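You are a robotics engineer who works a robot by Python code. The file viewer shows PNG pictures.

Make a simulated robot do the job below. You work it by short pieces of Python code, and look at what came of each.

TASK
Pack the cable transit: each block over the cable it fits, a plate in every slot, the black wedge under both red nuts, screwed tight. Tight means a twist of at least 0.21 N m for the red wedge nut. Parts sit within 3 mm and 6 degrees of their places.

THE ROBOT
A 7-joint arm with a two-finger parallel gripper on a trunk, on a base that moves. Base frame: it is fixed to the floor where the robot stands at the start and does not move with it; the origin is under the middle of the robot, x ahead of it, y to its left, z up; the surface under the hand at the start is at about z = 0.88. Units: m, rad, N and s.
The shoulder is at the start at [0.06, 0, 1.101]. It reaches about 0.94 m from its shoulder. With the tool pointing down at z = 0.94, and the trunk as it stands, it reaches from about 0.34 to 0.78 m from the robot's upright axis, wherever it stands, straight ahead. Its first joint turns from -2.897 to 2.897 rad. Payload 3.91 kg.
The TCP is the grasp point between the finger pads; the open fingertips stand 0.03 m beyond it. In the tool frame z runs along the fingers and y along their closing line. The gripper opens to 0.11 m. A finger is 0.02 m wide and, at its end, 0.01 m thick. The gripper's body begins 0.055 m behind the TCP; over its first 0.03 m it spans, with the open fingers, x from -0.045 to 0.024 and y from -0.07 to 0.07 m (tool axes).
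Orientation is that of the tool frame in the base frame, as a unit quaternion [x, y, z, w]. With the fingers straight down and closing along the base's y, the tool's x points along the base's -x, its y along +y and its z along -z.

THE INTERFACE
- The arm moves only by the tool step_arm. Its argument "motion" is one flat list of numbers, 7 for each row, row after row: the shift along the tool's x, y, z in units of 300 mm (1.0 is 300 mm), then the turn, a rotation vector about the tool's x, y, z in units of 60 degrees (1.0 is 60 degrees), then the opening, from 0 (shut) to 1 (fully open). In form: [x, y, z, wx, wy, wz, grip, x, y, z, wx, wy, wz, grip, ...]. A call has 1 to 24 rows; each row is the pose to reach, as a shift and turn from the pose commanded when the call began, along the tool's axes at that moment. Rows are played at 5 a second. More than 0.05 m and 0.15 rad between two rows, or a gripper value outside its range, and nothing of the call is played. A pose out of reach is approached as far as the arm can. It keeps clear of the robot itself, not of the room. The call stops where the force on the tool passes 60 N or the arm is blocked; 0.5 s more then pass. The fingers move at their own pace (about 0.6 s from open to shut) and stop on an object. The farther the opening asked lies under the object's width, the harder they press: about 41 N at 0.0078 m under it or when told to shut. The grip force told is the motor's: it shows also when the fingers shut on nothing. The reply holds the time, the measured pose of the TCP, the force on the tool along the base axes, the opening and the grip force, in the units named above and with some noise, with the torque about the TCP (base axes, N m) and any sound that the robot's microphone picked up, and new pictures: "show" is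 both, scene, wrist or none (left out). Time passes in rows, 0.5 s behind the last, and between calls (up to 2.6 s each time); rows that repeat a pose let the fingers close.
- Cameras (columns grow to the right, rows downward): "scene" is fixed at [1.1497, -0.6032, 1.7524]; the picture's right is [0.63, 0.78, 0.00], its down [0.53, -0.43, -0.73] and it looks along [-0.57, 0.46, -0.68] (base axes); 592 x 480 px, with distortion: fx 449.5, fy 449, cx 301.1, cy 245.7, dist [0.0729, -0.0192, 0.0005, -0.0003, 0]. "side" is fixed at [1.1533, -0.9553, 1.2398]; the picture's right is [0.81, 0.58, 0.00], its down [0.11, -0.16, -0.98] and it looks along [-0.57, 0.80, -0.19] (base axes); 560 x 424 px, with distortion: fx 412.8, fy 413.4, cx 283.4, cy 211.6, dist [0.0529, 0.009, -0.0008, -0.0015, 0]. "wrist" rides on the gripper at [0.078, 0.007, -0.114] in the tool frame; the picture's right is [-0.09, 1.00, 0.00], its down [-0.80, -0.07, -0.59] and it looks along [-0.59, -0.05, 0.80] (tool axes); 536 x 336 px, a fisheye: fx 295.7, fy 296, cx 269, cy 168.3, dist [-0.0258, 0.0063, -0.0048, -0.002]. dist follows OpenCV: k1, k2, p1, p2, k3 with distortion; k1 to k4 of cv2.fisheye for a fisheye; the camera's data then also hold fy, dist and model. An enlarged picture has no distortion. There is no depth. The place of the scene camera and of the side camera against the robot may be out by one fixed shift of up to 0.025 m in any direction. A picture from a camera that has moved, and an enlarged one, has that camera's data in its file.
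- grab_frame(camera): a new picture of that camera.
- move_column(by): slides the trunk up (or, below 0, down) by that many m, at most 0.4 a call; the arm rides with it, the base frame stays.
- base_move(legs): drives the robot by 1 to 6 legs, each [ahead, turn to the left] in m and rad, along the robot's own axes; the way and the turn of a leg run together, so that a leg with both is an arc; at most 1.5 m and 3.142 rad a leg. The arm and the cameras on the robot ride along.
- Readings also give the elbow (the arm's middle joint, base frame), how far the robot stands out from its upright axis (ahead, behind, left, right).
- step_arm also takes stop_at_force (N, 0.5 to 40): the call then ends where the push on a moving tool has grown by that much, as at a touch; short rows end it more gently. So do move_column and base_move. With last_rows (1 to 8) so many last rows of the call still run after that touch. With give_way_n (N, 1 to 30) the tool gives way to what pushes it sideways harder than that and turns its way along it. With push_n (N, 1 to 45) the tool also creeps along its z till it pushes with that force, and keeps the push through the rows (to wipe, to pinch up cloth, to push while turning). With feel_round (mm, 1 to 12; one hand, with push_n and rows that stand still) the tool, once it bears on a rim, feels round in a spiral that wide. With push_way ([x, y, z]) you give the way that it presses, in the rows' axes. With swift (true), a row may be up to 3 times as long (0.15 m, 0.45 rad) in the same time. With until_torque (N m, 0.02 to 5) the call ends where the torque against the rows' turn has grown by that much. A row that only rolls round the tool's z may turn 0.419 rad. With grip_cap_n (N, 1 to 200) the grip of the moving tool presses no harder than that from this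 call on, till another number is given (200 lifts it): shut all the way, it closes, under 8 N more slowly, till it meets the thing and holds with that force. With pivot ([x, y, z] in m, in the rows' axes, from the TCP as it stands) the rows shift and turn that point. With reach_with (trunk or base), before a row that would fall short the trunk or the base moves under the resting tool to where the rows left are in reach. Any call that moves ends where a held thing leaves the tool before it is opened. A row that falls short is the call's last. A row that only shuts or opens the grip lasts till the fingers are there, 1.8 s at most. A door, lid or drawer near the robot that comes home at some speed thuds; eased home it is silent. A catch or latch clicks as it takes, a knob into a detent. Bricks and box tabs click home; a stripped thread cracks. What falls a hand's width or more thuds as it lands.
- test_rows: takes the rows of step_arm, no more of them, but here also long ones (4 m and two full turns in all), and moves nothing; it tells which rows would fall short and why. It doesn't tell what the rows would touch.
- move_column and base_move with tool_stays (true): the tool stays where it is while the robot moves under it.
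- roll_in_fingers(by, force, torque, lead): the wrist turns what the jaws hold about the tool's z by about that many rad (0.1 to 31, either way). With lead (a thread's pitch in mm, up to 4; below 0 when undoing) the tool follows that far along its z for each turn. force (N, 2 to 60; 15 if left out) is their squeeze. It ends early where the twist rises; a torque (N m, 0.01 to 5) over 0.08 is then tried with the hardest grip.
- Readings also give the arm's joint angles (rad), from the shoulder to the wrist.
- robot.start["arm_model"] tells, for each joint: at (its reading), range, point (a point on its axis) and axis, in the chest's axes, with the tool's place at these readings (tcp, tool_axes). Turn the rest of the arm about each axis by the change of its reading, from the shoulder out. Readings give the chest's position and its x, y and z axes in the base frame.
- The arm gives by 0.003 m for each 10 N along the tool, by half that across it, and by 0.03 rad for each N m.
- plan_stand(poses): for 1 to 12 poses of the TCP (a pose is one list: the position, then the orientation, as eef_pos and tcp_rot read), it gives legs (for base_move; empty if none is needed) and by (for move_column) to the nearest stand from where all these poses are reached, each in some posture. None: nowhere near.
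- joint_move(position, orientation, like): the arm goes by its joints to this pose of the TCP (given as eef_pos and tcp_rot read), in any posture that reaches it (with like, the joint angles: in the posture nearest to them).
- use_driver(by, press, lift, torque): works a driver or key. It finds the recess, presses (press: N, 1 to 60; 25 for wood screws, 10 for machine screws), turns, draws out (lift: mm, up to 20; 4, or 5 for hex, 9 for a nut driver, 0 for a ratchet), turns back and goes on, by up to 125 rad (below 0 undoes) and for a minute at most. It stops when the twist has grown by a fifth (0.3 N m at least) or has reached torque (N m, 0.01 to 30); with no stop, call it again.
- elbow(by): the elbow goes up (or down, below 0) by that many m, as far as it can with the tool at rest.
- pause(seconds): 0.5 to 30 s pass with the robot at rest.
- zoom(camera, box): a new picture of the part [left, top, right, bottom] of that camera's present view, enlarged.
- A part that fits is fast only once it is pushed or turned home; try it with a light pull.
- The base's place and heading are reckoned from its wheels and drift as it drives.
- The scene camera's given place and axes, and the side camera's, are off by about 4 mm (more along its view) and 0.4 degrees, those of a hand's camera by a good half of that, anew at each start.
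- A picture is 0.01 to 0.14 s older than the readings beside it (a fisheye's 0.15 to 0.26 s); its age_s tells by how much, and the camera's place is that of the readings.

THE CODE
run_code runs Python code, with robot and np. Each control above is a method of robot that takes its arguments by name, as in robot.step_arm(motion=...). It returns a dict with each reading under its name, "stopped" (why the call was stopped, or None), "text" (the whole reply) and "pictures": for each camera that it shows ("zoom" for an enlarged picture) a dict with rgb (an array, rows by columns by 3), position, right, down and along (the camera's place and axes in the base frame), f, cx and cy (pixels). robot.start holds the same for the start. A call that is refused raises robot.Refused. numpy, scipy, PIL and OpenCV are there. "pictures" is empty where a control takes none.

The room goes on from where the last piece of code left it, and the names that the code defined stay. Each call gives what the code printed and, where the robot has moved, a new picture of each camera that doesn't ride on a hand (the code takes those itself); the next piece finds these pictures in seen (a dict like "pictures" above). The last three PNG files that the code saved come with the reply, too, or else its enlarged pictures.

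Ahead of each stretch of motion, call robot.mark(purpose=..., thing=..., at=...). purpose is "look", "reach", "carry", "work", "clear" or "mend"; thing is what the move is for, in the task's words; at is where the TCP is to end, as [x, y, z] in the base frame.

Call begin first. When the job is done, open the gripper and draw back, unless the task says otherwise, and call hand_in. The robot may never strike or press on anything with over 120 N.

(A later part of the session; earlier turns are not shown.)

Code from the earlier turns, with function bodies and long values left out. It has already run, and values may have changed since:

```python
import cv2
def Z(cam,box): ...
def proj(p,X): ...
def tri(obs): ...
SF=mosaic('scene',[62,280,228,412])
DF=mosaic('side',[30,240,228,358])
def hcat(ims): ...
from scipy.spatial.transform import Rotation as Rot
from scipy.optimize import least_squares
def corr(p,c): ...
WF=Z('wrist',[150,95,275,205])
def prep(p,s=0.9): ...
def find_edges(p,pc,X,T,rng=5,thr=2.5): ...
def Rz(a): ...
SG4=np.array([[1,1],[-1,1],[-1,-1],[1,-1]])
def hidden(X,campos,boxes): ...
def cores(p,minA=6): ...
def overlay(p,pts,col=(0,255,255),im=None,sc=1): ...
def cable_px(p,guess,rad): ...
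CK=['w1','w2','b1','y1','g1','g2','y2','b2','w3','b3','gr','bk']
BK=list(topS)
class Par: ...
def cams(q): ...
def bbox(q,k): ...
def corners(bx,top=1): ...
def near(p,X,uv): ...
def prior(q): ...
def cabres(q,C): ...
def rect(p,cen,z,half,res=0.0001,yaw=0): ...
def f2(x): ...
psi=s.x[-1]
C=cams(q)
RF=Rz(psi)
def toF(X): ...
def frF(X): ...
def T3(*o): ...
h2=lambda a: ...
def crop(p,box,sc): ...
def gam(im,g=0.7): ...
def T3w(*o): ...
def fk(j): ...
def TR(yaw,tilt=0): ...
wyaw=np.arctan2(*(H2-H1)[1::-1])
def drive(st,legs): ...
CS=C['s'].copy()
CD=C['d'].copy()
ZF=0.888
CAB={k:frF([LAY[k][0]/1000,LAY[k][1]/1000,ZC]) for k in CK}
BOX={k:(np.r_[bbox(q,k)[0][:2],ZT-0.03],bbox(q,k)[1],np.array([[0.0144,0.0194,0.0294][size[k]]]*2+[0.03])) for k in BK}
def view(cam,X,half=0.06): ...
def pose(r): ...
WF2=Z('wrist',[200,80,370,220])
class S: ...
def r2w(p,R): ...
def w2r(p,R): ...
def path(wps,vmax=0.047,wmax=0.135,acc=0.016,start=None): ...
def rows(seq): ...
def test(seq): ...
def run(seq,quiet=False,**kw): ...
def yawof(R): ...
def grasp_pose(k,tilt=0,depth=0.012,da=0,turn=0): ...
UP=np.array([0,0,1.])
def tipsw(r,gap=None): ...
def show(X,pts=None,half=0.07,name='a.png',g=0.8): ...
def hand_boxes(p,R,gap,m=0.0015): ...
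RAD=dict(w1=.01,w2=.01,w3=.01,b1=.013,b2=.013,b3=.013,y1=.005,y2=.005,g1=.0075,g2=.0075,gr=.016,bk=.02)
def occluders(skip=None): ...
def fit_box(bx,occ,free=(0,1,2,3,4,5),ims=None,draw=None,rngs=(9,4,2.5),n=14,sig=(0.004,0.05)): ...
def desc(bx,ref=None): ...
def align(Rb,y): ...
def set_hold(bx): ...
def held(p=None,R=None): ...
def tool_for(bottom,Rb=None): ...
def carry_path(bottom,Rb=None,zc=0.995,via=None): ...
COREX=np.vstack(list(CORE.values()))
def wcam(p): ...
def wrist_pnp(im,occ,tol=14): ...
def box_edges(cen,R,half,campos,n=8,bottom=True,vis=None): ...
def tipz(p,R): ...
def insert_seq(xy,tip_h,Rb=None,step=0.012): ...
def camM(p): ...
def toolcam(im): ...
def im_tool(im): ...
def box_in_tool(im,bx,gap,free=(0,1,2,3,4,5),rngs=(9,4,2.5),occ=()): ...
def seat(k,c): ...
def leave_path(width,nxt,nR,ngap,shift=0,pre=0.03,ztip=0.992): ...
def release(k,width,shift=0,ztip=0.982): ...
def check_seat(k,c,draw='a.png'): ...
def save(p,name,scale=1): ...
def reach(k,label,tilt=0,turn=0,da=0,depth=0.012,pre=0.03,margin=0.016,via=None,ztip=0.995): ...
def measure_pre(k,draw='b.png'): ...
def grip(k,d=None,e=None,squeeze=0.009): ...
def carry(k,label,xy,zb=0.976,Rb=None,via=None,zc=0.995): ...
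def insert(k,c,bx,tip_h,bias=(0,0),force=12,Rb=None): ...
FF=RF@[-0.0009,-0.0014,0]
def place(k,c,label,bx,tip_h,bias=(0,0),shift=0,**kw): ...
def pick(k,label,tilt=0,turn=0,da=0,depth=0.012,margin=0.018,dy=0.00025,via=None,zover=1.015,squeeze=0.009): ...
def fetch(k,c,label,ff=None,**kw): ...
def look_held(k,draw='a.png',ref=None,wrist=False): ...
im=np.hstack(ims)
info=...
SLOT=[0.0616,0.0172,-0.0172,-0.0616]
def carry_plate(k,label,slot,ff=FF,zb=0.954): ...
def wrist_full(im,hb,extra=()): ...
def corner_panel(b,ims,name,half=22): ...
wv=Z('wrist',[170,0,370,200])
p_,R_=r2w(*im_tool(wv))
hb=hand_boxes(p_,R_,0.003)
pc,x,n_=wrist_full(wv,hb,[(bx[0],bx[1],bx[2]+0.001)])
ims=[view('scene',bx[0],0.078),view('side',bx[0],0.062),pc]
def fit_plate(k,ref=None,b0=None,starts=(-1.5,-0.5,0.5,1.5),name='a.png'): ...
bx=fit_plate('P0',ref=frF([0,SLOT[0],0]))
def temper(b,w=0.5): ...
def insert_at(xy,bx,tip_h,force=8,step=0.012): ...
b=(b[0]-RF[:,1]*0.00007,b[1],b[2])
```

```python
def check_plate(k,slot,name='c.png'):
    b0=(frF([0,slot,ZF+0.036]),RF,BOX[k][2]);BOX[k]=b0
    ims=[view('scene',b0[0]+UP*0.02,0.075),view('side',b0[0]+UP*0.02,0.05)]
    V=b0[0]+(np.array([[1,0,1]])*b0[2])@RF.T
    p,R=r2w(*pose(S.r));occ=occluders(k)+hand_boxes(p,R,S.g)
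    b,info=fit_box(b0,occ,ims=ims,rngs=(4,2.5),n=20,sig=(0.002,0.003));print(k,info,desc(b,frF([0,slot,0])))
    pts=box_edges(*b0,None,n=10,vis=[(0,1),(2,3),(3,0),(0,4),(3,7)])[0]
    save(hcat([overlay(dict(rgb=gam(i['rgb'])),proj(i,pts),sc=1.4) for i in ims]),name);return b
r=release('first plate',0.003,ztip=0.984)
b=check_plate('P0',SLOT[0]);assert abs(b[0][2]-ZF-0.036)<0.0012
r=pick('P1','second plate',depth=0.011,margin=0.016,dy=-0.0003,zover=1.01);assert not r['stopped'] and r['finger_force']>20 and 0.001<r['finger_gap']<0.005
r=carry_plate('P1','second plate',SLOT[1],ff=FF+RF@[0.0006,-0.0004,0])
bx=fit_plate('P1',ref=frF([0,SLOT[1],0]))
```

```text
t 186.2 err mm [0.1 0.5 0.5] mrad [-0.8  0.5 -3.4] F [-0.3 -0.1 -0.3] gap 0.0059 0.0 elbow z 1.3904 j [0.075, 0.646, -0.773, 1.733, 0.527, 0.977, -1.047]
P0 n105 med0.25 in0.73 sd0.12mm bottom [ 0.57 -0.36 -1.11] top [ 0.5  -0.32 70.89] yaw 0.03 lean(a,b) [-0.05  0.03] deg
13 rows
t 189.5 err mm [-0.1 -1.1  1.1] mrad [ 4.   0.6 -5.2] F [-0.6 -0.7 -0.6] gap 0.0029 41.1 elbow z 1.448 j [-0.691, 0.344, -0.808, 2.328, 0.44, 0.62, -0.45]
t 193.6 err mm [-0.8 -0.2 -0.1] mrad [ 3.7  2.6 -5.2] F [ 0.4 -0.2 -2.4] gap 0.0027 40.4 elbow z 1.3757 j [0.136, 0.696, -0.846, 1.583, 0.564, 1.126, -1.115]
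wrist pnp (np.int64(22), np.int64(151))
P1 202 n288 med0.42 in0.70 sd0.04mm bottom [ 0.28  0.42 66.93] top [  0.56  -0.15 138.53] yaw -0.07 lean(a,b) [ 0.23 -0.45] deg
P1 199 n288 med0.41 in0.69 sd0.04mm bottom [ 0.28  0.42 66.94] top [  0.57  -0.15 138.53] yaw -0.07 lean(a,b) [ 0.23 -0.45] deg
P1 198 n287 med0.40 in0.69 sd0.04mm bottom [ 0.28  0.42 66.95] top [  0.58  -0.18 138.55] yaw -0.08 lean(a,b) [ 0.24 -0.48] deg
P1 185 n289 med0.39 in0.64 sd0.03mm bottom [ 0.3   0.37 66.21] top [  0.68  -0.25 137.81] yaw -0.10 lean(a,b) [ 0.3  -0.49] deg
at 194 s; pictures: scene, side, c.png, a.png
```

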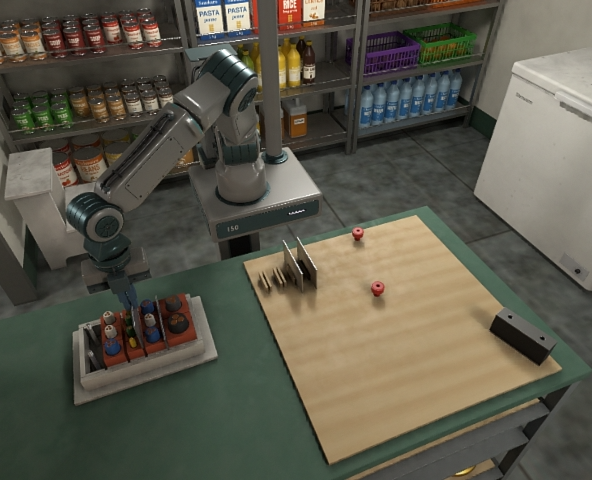

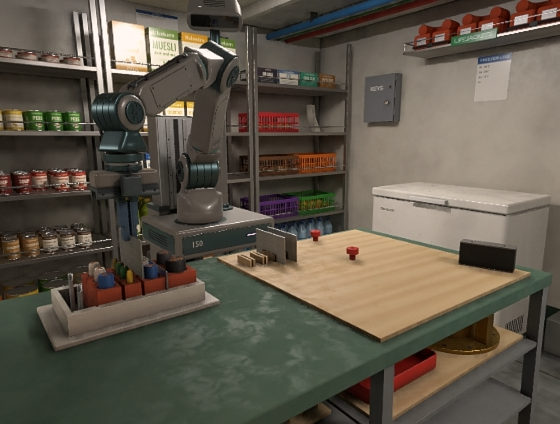

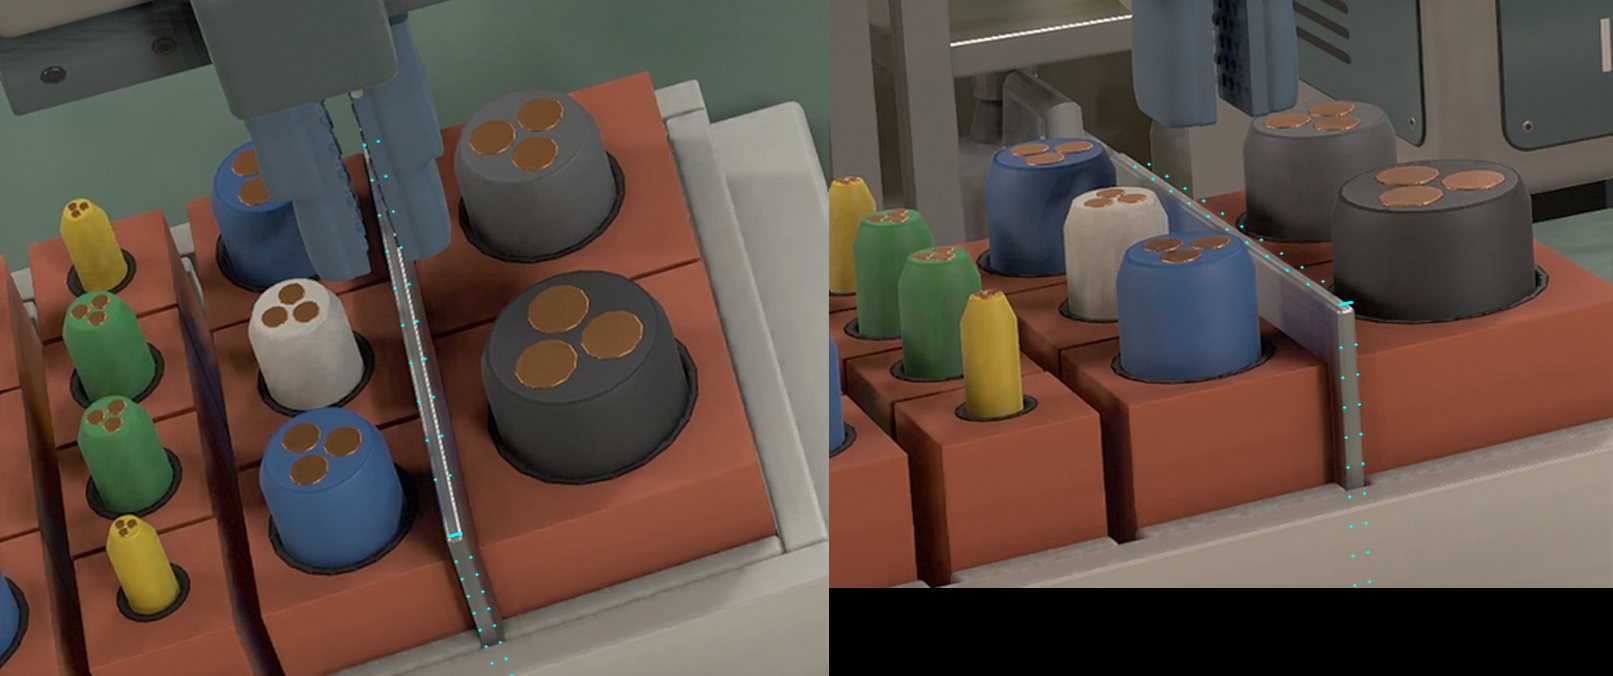

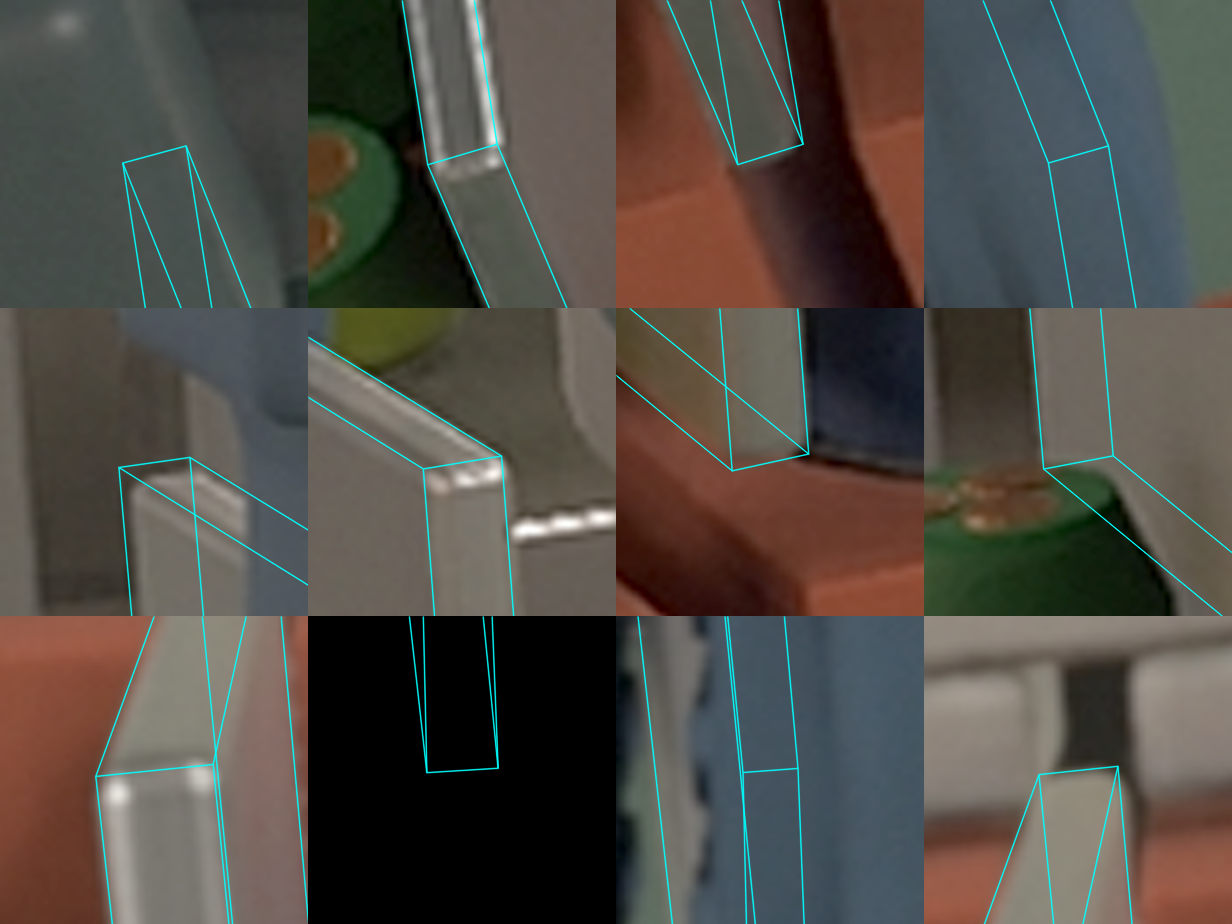

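```python
def place_plate(k,label,slot,bx):
    b=temper(bx);r=insert_at(frF([0,slot,0]),b,0.0805)
    assert not r['stopped'] and np.linalg.norm(r['contact_force'])<7
    release(label,0.003,ztip=0.984);b=check_plate(k,slot);assert abs(b[0][2]-ZF-0.0355)<0.0015
def fetch_plate(k,label,slot):
    r=pick(k,label,depth=0.011,margin=0.016,dy=-0.0003,zover=1.01);assert not r['stopped'] and r['finger_force']>20 and 0.001<r['finger_gap']<0.005
    r=carry_plate(k,label,slot,ff=FF+RF@[0.0004,-0.0006,0]);return fit_plate(k,ref=frF([0,slot,0]))
place_plate('P1','second plate',SLOT[1],bx)
bx=fetch_plate('P2','third plate',SLOT[2])
```

```text
t 196.2 err mm [ 0.3 -0.6 -0.2] mrad [-0.3  3.4 -2.2] F [-0.5  0.4 -2.5] gap 0.0027 41.0 elbow z 1.3624 j [0.161, 0.745, -0.796, 1.634, 0.602, 1.023, -1.148]
moment [0.03 0.03 0.  ] planned bottom [ 0.    0.   20.24] top [ 0.    0.   92.24] yaw 0.00 lean(a,b) [-0.  0.] deg
t 197.3 err mm [-0.7  0.8  1.7] mrad [-0.3  3.4 -2.2] F [ 0.6 -1.5  0. ] gap 0.0057 0.0 elbow z 1.3689 j [0.155, 0.724, -0.806, 1.62, 0.583, 1.051, -1.134]
P1 n130 med0.26 in0.82 sd0.13mm bottom [ 0.96 -0.1  -1.02] top [ 0.96 -0.12 70.98] yaw 0.09 lean(a,b) [ 0.   -0.01] deg
15 rows
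t 200.9 err mm [-0.1 -1.   1.6] mrad [-0.6  4.  -1.2] F [ 0.2 -0.4  0.2] gap 0.0031 41.1 elbow z 1.4442 j [-0.874, 0.374, -0.897, 2.32, 0.492, 0.646, -0.393]
t 204.7 err mm [ 0.1 -1.1 -0.1] mrad [-0.6  4.   1. ] F [ 0.3 -0.7 -2.2] gap 0.0031 41.2 elbow z 1.3589 j [0.202, 0.763, -0.869, 1.489, 0.606, 1.176, -1.171]
wrist pnp (np.int64(18), np.int64(145))
P2 221 n299 med0.45 in0.74 sd0.05mm bottom [-0.15 -0.31 65.13] top [  0.17  -0.45 136.73] yaw 0.11 lean(a,b) [ 0.26 -0.11] deg
P2 221 n299 med0.45 in0.74 sd0.05mm bottom [-0.15 -0.31 65.13] top [  0.17  -0.45 136.73] yaw 0.11 lean(a,b) [ 0.26 -0.11] deg
P2 221 n299 med0.44 in0.74 sd0.05mm bottom [-0.15 -0.31 65.13] top [  0.17  -0.45 136.73] yaw 0.11 lean(a,b) [ 0.26 -0.11] deg
P2 220 n297 med0.47 in0.74 sd0.05mm bottom [-0.15 -0.3  65.14] top [  0.17  -0.47 136.74] yaw 0.11 lean(a,b) [ 0.25 -0.14] deg
at 205 s; pictures: scene, side, c.png, a.png
```

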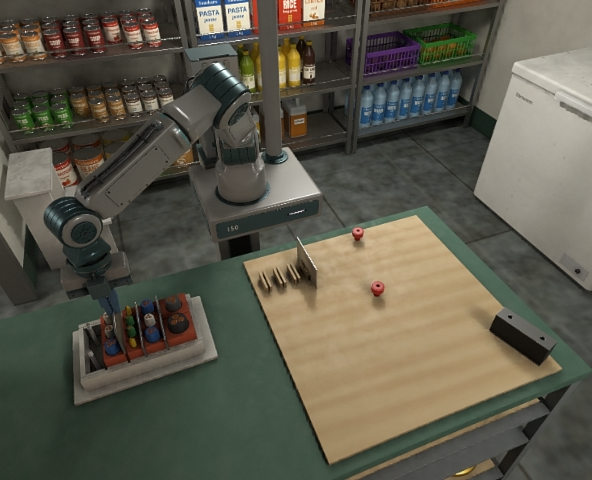

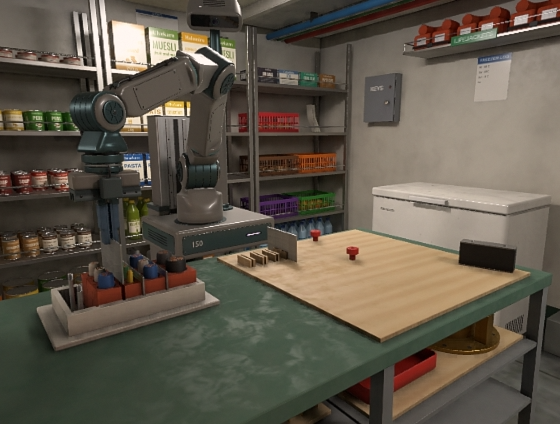

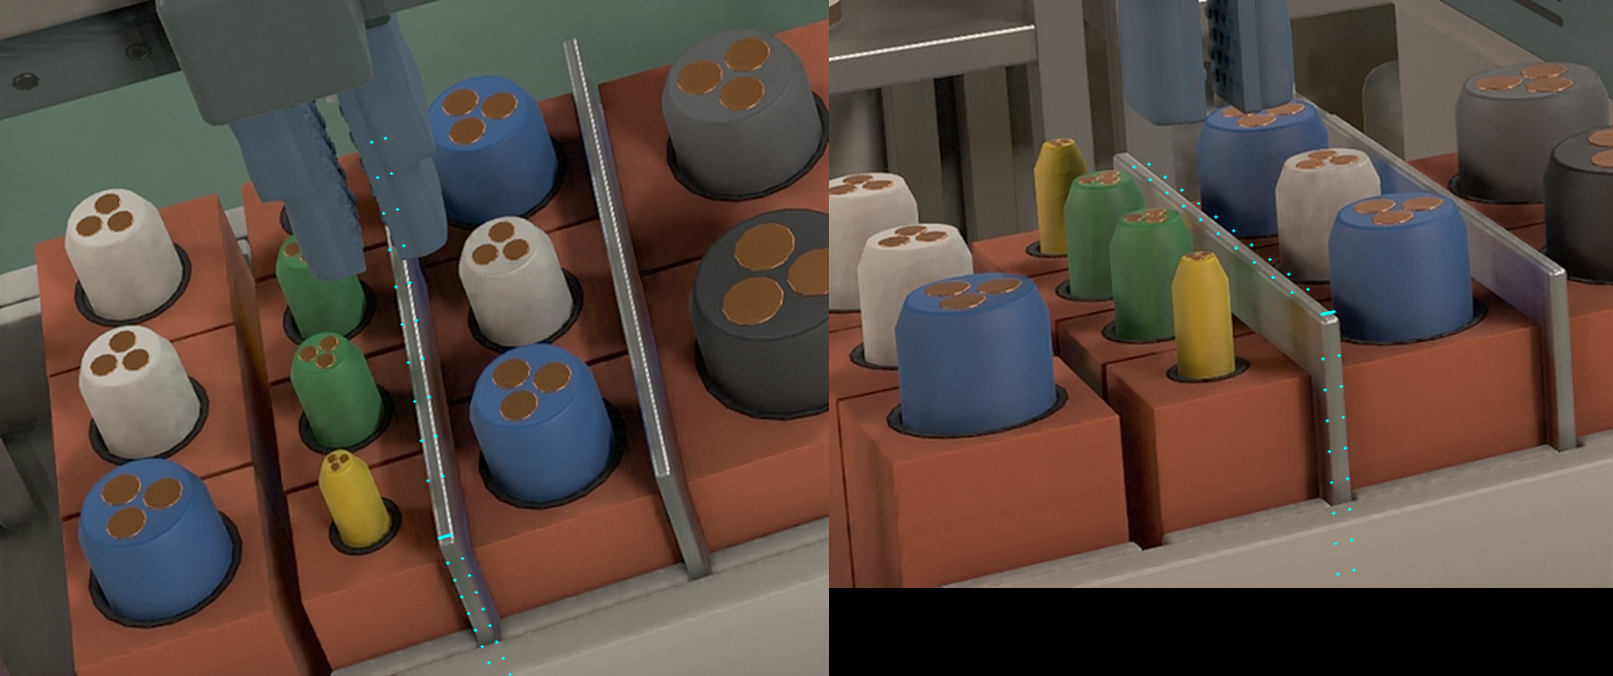

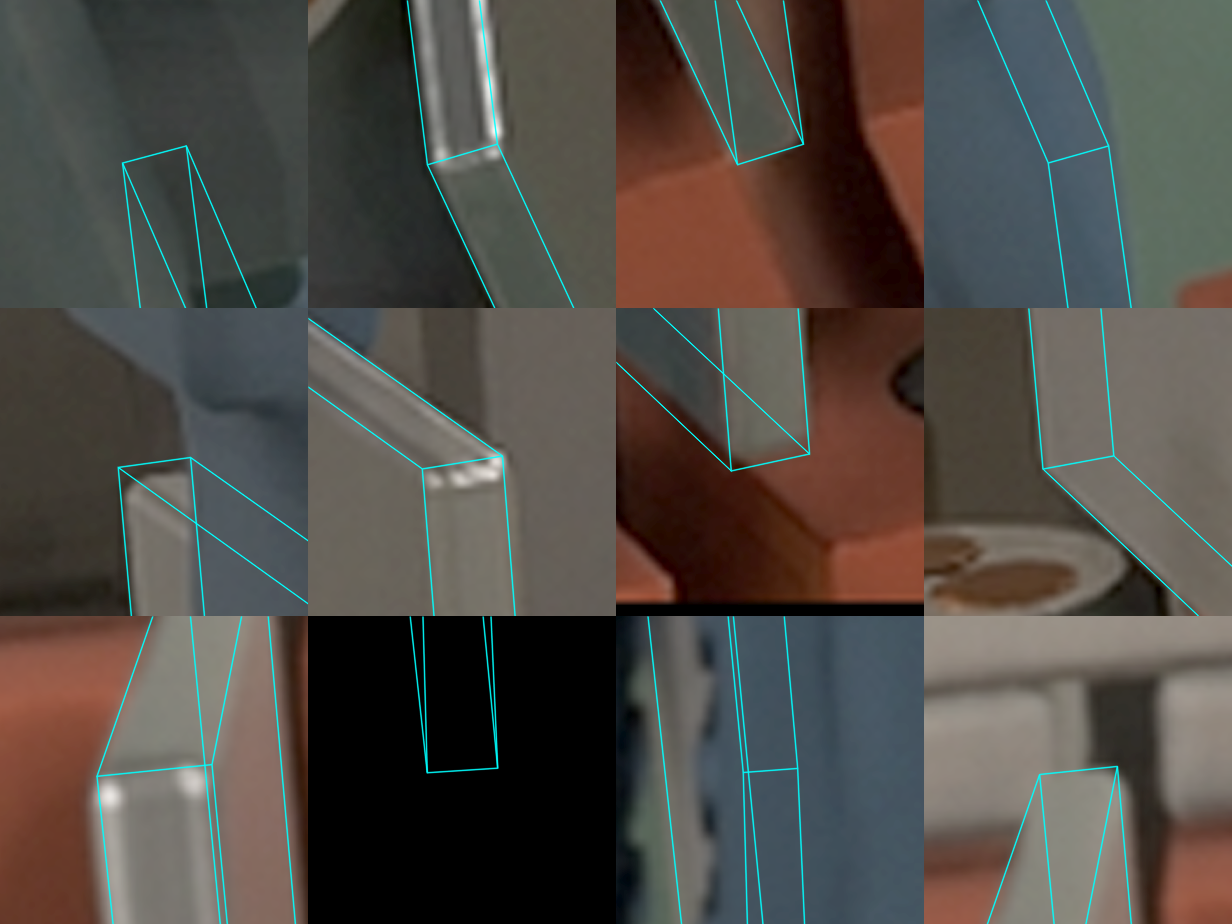

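```python
def place_plate(k,label,slot,bx):
    b=temper(bx);r=insert_at(frF([-0.0002,slot,0]),b,0.0805)
    assert not r['stopped'] and np.linalg.norm(r['contact_force'])<7
    release(label,0.003,ztip=0.984);b=check_plate(k,slot);assert abs(b[0][2]-ZF-0.0355)<0.0015
place_plate('P2','third plate',SLOT[2],bx)
bx=fetch_plate('P3','fourth plate',SLOT[3])
```

```text
t 207.1 err mm [-0.2 -0.8  1. ] mrad [0.3 6.2 2.9] F [ 0.4 -0.9 -2. ] gap 0.0031 41.0 elbow z 1.3424 j [0.209, 0.82, -0.841, 1.538, 0.66, 1.089, -1.21]
moment [-0.   -0.02 -0.02] planned bottom [ 0.    0.   18.45] top [ 0.    0.   90.45] yaw 0.00 lean(a,b) [0. 0.] deg
t 208.1 err mm [ 0.4 -0.2  0.2] mrad [-2.4 -2.3  0.9] F [-0.2  0.  -0.1] gap 0.0058 0.1 elbow z 1.3466 j [0.206, 0.794, -0.85, 1.532, 0.646, 1.107, -1.201]
P2 n154 med0.26 in0.80 sd0.11mm bottom [-0.11  0.8  -1.21] top [-0.12  0.51 70.79] yaw -0.01 lean(a,b) [-0.01 -0.24] deg
16 rows
t 212.2 err mm [0.7 0.9 0.6] mrad [-4.6  3.4 -3.2] F [ 0.1 -1.4  0.1] gap 0.0029 40.6 elbow z 1.4401 j [-1.035, 0.419, -0.969, 2.302, 0.56, 0.675, -0.346]
t 216.2 err mm [0.9 0.1 0.4] mrad [ 2.   0.3 -1.2] F [ 0.1  0.1 -3.3] gap 0.0029 40.8 elbow z 1.3382 j [0.304, 0.845, -0.874, 1.347, 0.651, 1.244, -1.215]
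wrist pnp (np.int64(11), np.int64(111))
P3 233 n319 med0.45 in0.73 sd0.04mm bottom [ 0.25  0.11 64.63] top [  0.32   0.01 136.23] yaw 0.02 lean(a,b) [ 0.05 -0.08] deg
P3 232 n318 med0.44 in0.73 sd0.04mm bottom [ 0.25  0.11 64.63] top [  0.32   0.01 136.23] yaw 0.02 lean(a,b) [ 0.05 -0.08] deg
P3 215 n303 med0.38 in0.71 sd0.04mm bottom [ 0.25  0.14 64.33] top [ -0.05   0.17 135.92] yaw 0.02 lean(a,b) [-0.25  0.03] deg
P3 139 n244 med0.60 in0.57 sd0.06mm bottom [ 0.3   0.11 64.41] top [ -1.48  -0.19 135.98] yaw 0.10 lean(a,b) [-1.43 -0.25] deg
at 216 s; pictures: scene, side, c.png, a.png
```

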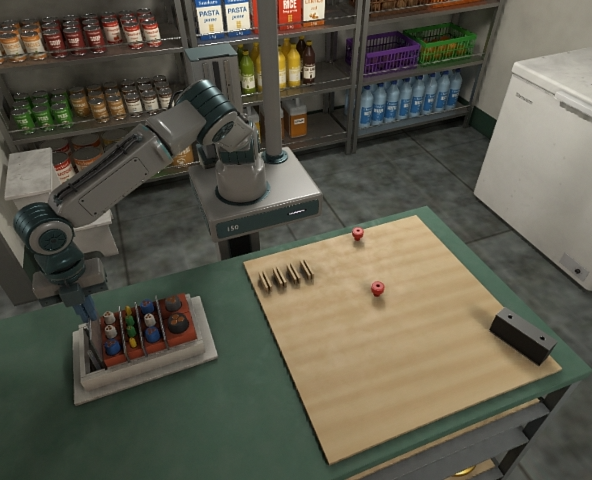

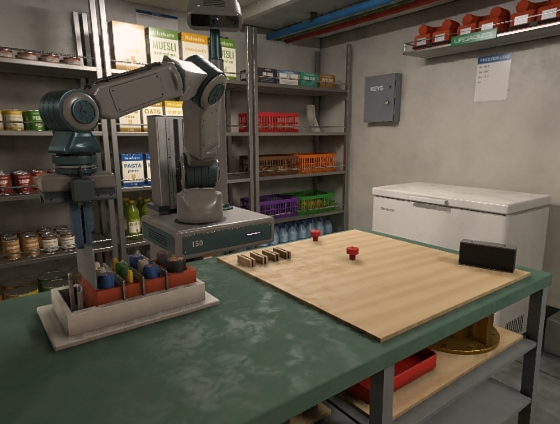

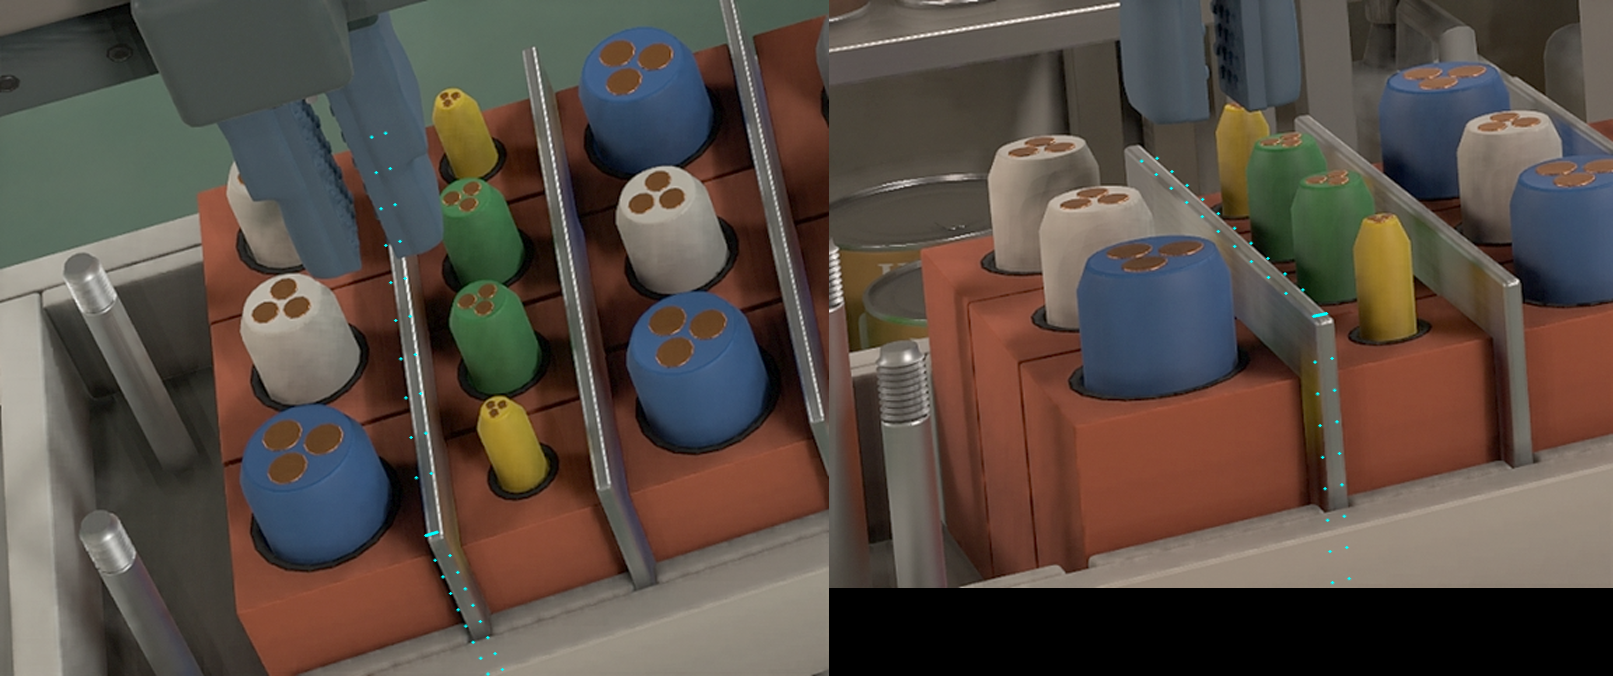

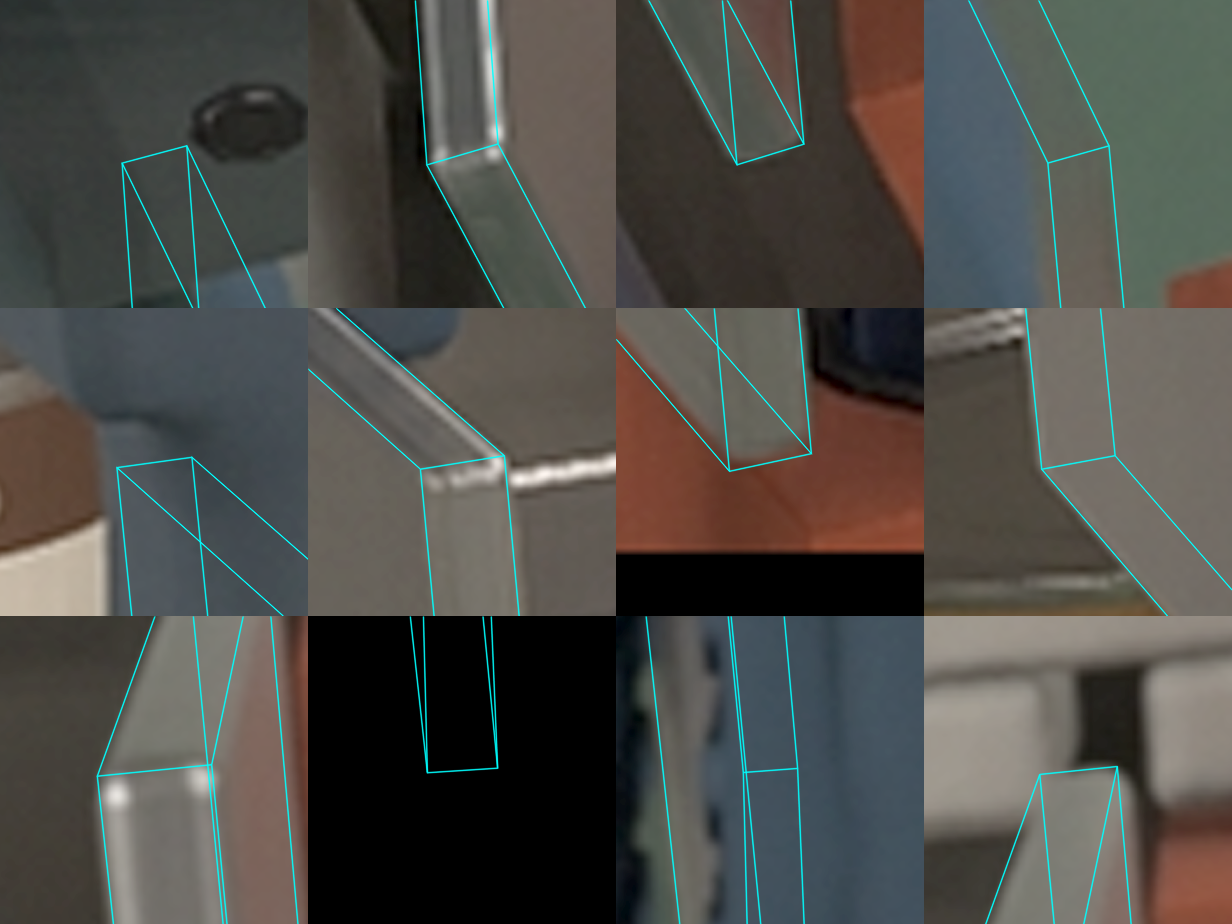

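```python
place_plate('P3','fourth plate',SLOT[3],bx)
def cyl_pts(c,r,z0,z1,campos,n=8):
    d=c[:2]-campos[:2];L=np.linalg.norm(d);d/=L;nn=np.array([-d[1],d[0]]);s=r/L
    zs=np.linspace(z0,z1,n);X=[np.c_[np.tile(c[:2]+r*(sg*nn*np.sqrt(1-s*s)-d*s),(n,1)),zs] for sg in(1,-1)]
    return np.vstack(X),np.tile(UP,(2*n,1))
W2=corr(WF2,np.zeros(6));pw2=wrist_pnp(WF2,[])[0];pw1=corr(WF,C['w'])
STUD=[]
for a_ in(-0.036,0.036):
    x=np.r_[frF([a_,-0.0812,0])[:2],0.004];ims=[(corr(SF,CS),0.931,0.947),(corr(DF,CD),0.931,0.947),(pw2,0.93,0.947)]
    for rng in(3,2):
        obs=[(im,z0,z1)+find_edges(im,im,*cyl_pts(x,x[2],z0,z1,im['position']),rng=rng,thr=1.2) for im,z0,z1 in ims]
        s=least_squares(lambda x:np.concatenate([(((proj(im,cyl_pts(x,x[2],z0,z1,im['position'])[0])-e)*nn).sum(1)/0.5)[ok] for im,z0,z1,e,nn,ok in obs]),x,loss='cauchy',x_scale=0.001);x=s.x
    print(toF(np.r_[x[:2],0])*1000,x[2]*2000,len(s.fun),np.median(np.abs(s.fun))*.5)
bw,info=fit_box(BOX['W'],[],free=(0,1,2,5),rngs=(5,3,2),n=20,draw='a.png');print(info,desc(bw),desc(BOX['W']))
im=np.hstack([gam(rect(p_,frF([a_,-0.0812,0]),0.960,0.008,0.00004,psi)) for a_ in(-0.036,0.036) for p_ in(corr(SF,CS),pw2)])
for i in range(4):cv2.circle(im,(i*400+200,200),68,(0,255,255),1);cv2.circle(im,(i*400+200,200),2,(0,255,255),-1)
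save(im,'b.png')
```

```text
t 219.3 err mm [-0.4 -1.3  0.6] mrad [ 3.  -1.2 -0.9] F [-0.1  1.6 -3.2] gap 0.0029 40.7 elbow z 1.3185 j [0.309, 0.899, -0.855, 1.396, 0.702, 1.166, -1.253]
moment [ 0.1   0.02 -0.04] planned bottom [ 0.    0.   17.93] top [ 0.    0.   89.93] yaw 0.00 lean(a,b) [0. 0.] deg
t 220.4 err mm [-0.6 -0.5  0.8] mrad [-1.9  4.1 -2.9] F [-0.4 -0.2 -0.5] gap 0.0056 0.2 elbow z 1.3238 j [0.3, 0.88, -0.867, 1.384, 0.681, 1.189, -1.237]
P3 n136 med0.26 in0.68 sd0.08mm bottom [-2.39  0.26  1.62] top [ 0.11 -0.44 73.57] yaw -0.31 lean(a,b) [ 1.99 -0.56] deg
Traceback (most recent call last):
  File "code54", line 1, in <module>
    place_plate('P3','fourth plate',SLOT[3],bx)
    ~~~~~~~~~~~^^^^^^^^^^^^^^^^^^^^^^^^^^^^^^^^
  File "code53", line 4, in place_plate
    release(label,0.003,ztip=0.984);b=check_plate(k,slot);assert abs(b[0][2]-ZF-0.0355)<0.0015
                                                                 ^^^^^^^^^^^^^^^^^^^^^^^^^^^^^
AssertionError
at 220 s; pictures: scene, side, c.png
```

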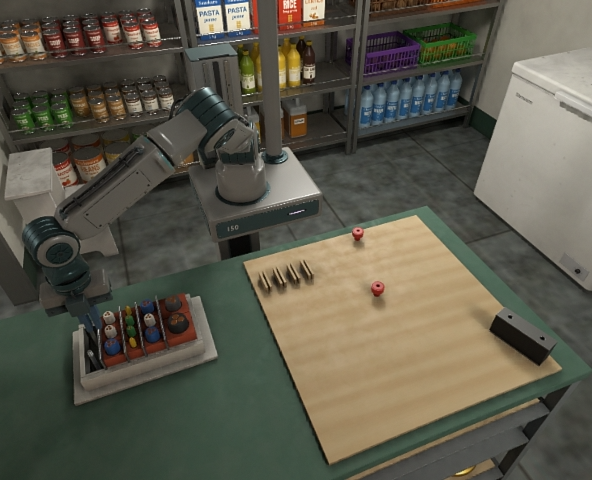

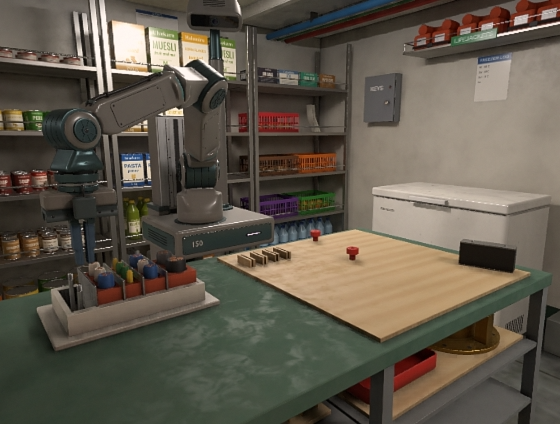

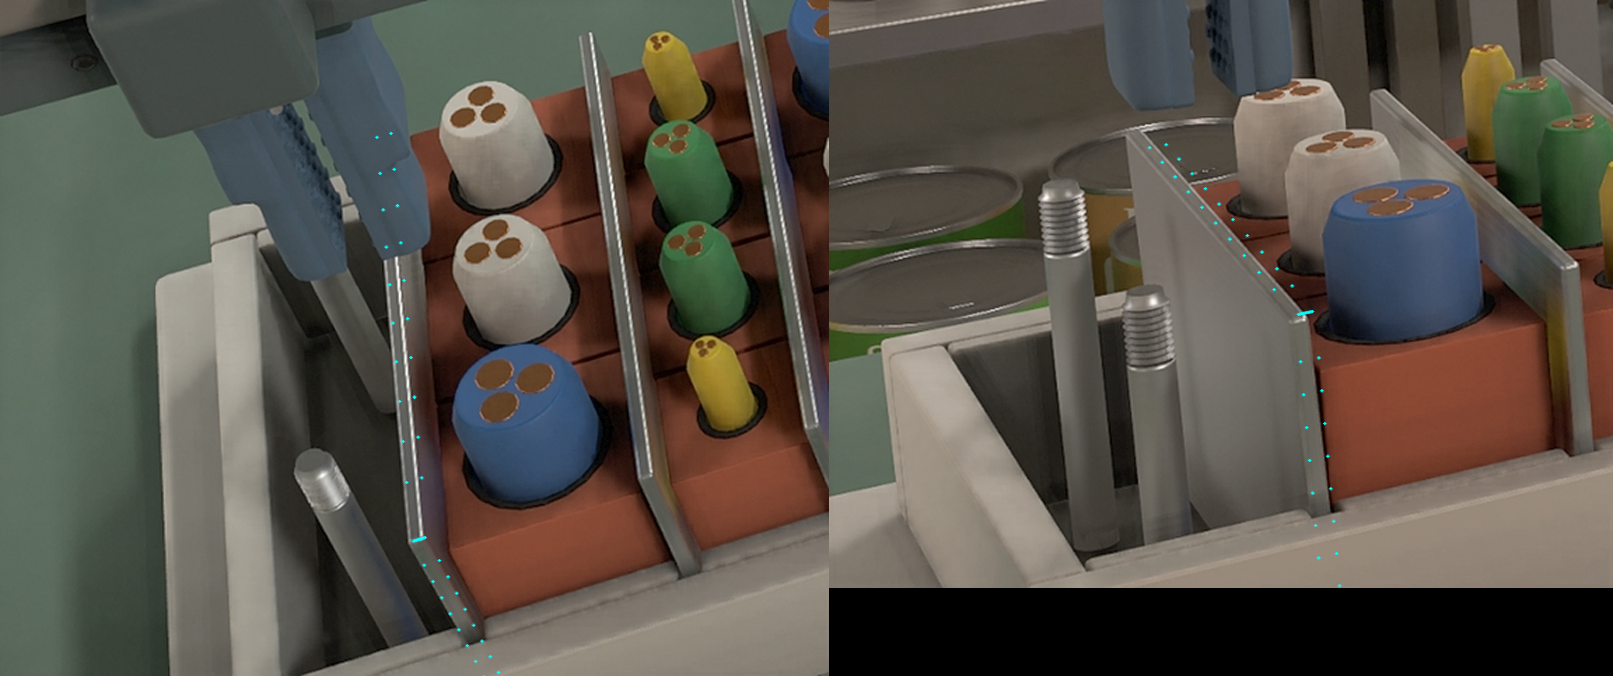

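```python
wv=Z('wrist',[170,0,370,200]);p_,R_=r2w(*im_tool(wv));hb=hand_boxes(p_,R_,0.006)
pc,x,n_=wrist_full(wv,hb);print(n_)
b0=(frF([0,SLOT[3]-0.0005,ZF+0.0355]),Rot.from_rotvec(RF[:,0]*0.02).as_matrix()@RF,np.array([0.0645,0.0015,0.0355]))
ims=[view('scene',b0[0]+UP*0.03,0.06),view('side',b0[0]+UP*0.03,0.04),pc]
corner_panel(b0,ims,'a.png');print(desc(b0,frF([0,SLOT[3],0])));save(gam(wv['rgb']),'b.png',1.8)
```

```text
(np.int64(11), np.int64(93))
bottom [-0.    0.21  0.01] top [-0.   -1.21 70.99] yaw 0.00 lean(a,b) [-0.   -1.15] deg
at 220 s; pictures: a.png, b.png
```

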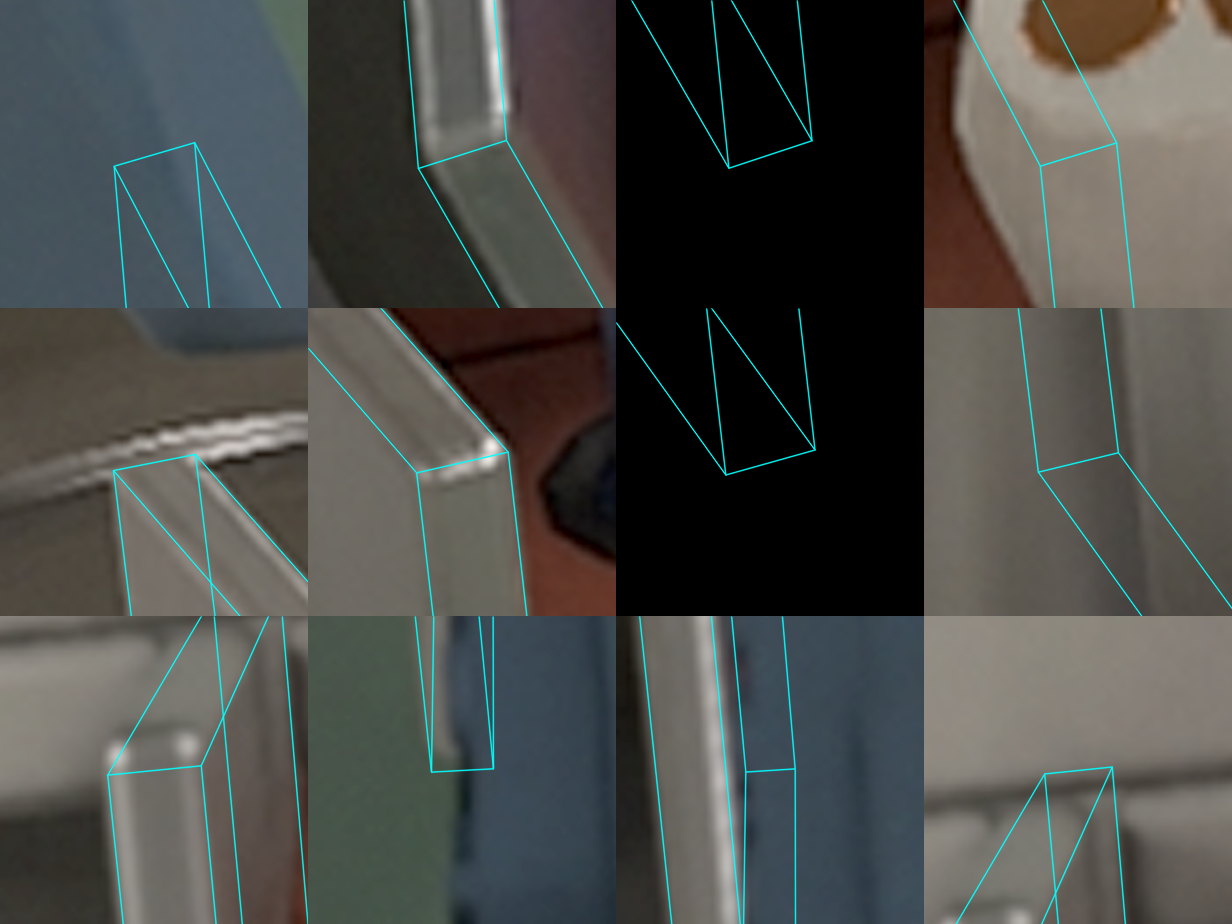

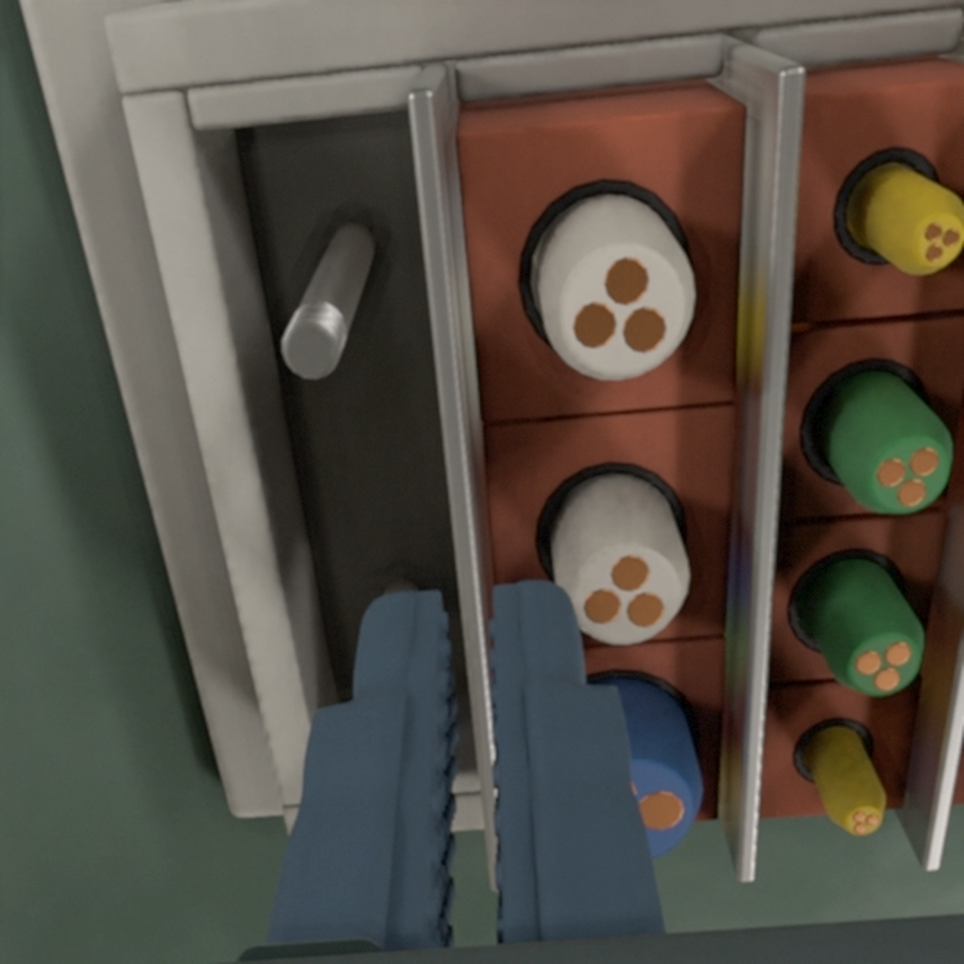

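```python
BOX['P3']=(b0[0]+RF@[-0.0007,0,0],b0[1],b0[2])
def cyl_pts(c,r,z0,z1,campos,n=8):
    d=c[:2]-campos[:2];L=np.linalg.norm(d);d=d/L;nn=np.array([-d[1],d[0]]);s=r/L
    zs=np.linspace(z0,z1,n);X=[np.c_[np.tile(c[:2]+r*(sg*nn*np.sqrt(1-s*s)-d*s),(n,1)),zs] for sg in(1,-1)]
    return np.vstack(X),np.tile(UP,(2*n,1))
pw2=wrist_pnp(WF2,[])[0];STUD=[]
for a_ in(-0.036,0.036):
    x=np.r_[frF([a_,-0.0812,0])[:2],0.004];ims=[(corr(SF,CS),0.931,0.947),(corr(DF,CD),0.931,0.947),(pw2,0.93,0.947)]+([(pc,0.92,0.945)] if a_<0 else [])
    for rng in(3,2):
        obs=[(im,z0,z1)+find_edges(im,im,*cyl_pts(x,x[2],z0,z1,im['position']),rng=rng,thr=1.2) for im,z0,z1 in ims]
        s=least_squares(lambda x:np.concatenate([(((proj(im,cyl_pts(x,x[2],z0,z1,im['position'])[0])-e)*nn).sum(1)/0.5)[ok] for im,z0,z1,e,nn,ok in obs]),x,loss='cauchy',x_scale=0.001);x=s.x
    print(toF(np.r_[x[:2],0])*1000,x[2]*2000,len(s.fun),np.median(np.abs(s.fun))*.5)
for hw in(0.0164,0.0169,0.0174):
  for hl in(0.059,0.0594):
    bw,info=fit_box((BOX['W'][0],BOX['W'][1],np.array([hl,hw,0.0299])),[],free=(0,1,2,5),rngs=(5,3,2),n=20);print(hw,hl,info,desc(bw))
im=np.hstack([gam(rect(p_,frF([a_,-0.0812,0]),0.960,0.008,0.00004,psi)) for a_,p_ in((-0.036,corr(SF,CS)),(-0.036,pc),(0.036,corr(SF,CS)),(0.036,pw2))])
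for i in range(4):cv2.circle(im,(i*400+200,200),68,(0,255,255),1);cv2.circle(im,(i*400+200,200),2,(0,255,255),-1)
save(im,'b.png')
v=view('scene',BOX['W'][0],0.065);im=gam(rect(v,BOX['W'][0],0.9463,0.066,0.0001,wyaw))[400:920]
for d in(-174,174):cv2.line(im,(0,260+d),(1319,260+d),(0,255,255),1)
for d in(-594,594):cv2.line(im,(660+d,0),(660+d,519),(0,255,255),1)
for d in(-360,360):cv2.circle(im,(660+d,260),47,(0,255,255),1)
save(im,'a.png')
```

```text
[[-35.8395 -81.6075   0.    ]] 7.988679892727424 62 0.2052220180240802
[[ 36.3011 -81.6383   0.    ]] 7.8599296996059405 46 0.312457038640838
0.0164 0.059 n289 med0.39 in0.69 sd0.11mm bottom [308.27 783.33 886.3 ] top [308.27 783.33 946.1 ] yaw 17.60 lean(a,b) [0. 0.] deg
0.0164 0.0594 n315 med0.41 in0.64 sd0.10mm bottom [307.62 783.96 885.45] top [307.62 783.96 945.25] yaw 17.58 lean(a,b) [0. 0.] deg
0.0169 0.059 n338 med0.35 in0.65 sd0.06mm bottom [308.65 782.41 886.54] top [308.65 782.41 946.34] yaw 17.88 lean(a,b) [0. 0.] deg
0.0169 0.0594 n336 med0.45 in0.66 sd0.11mm bottom [308.2  782.72 886.29] top [308.2  782.72 946.09] yaw 17.73 lean(a,b) [0. 0.] deg
0.0174 0.059 n330 med0.25 in0.73 sd0.06mm bottom [308.66 782.45 886.45] top [308.66 782.45 946.25] yaw 17.96 lean(a,b) [0. 0.] deg
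0.0174 0.0594 n344 med0.55 in0.67 sd0.07mm bottom [308.08 782.97 885.82] top [308.08 782.97 945.62] yaw 17.89 lean(a,b) [0. 0.] deg
at 220 s; pictures: b.png, a.png
```

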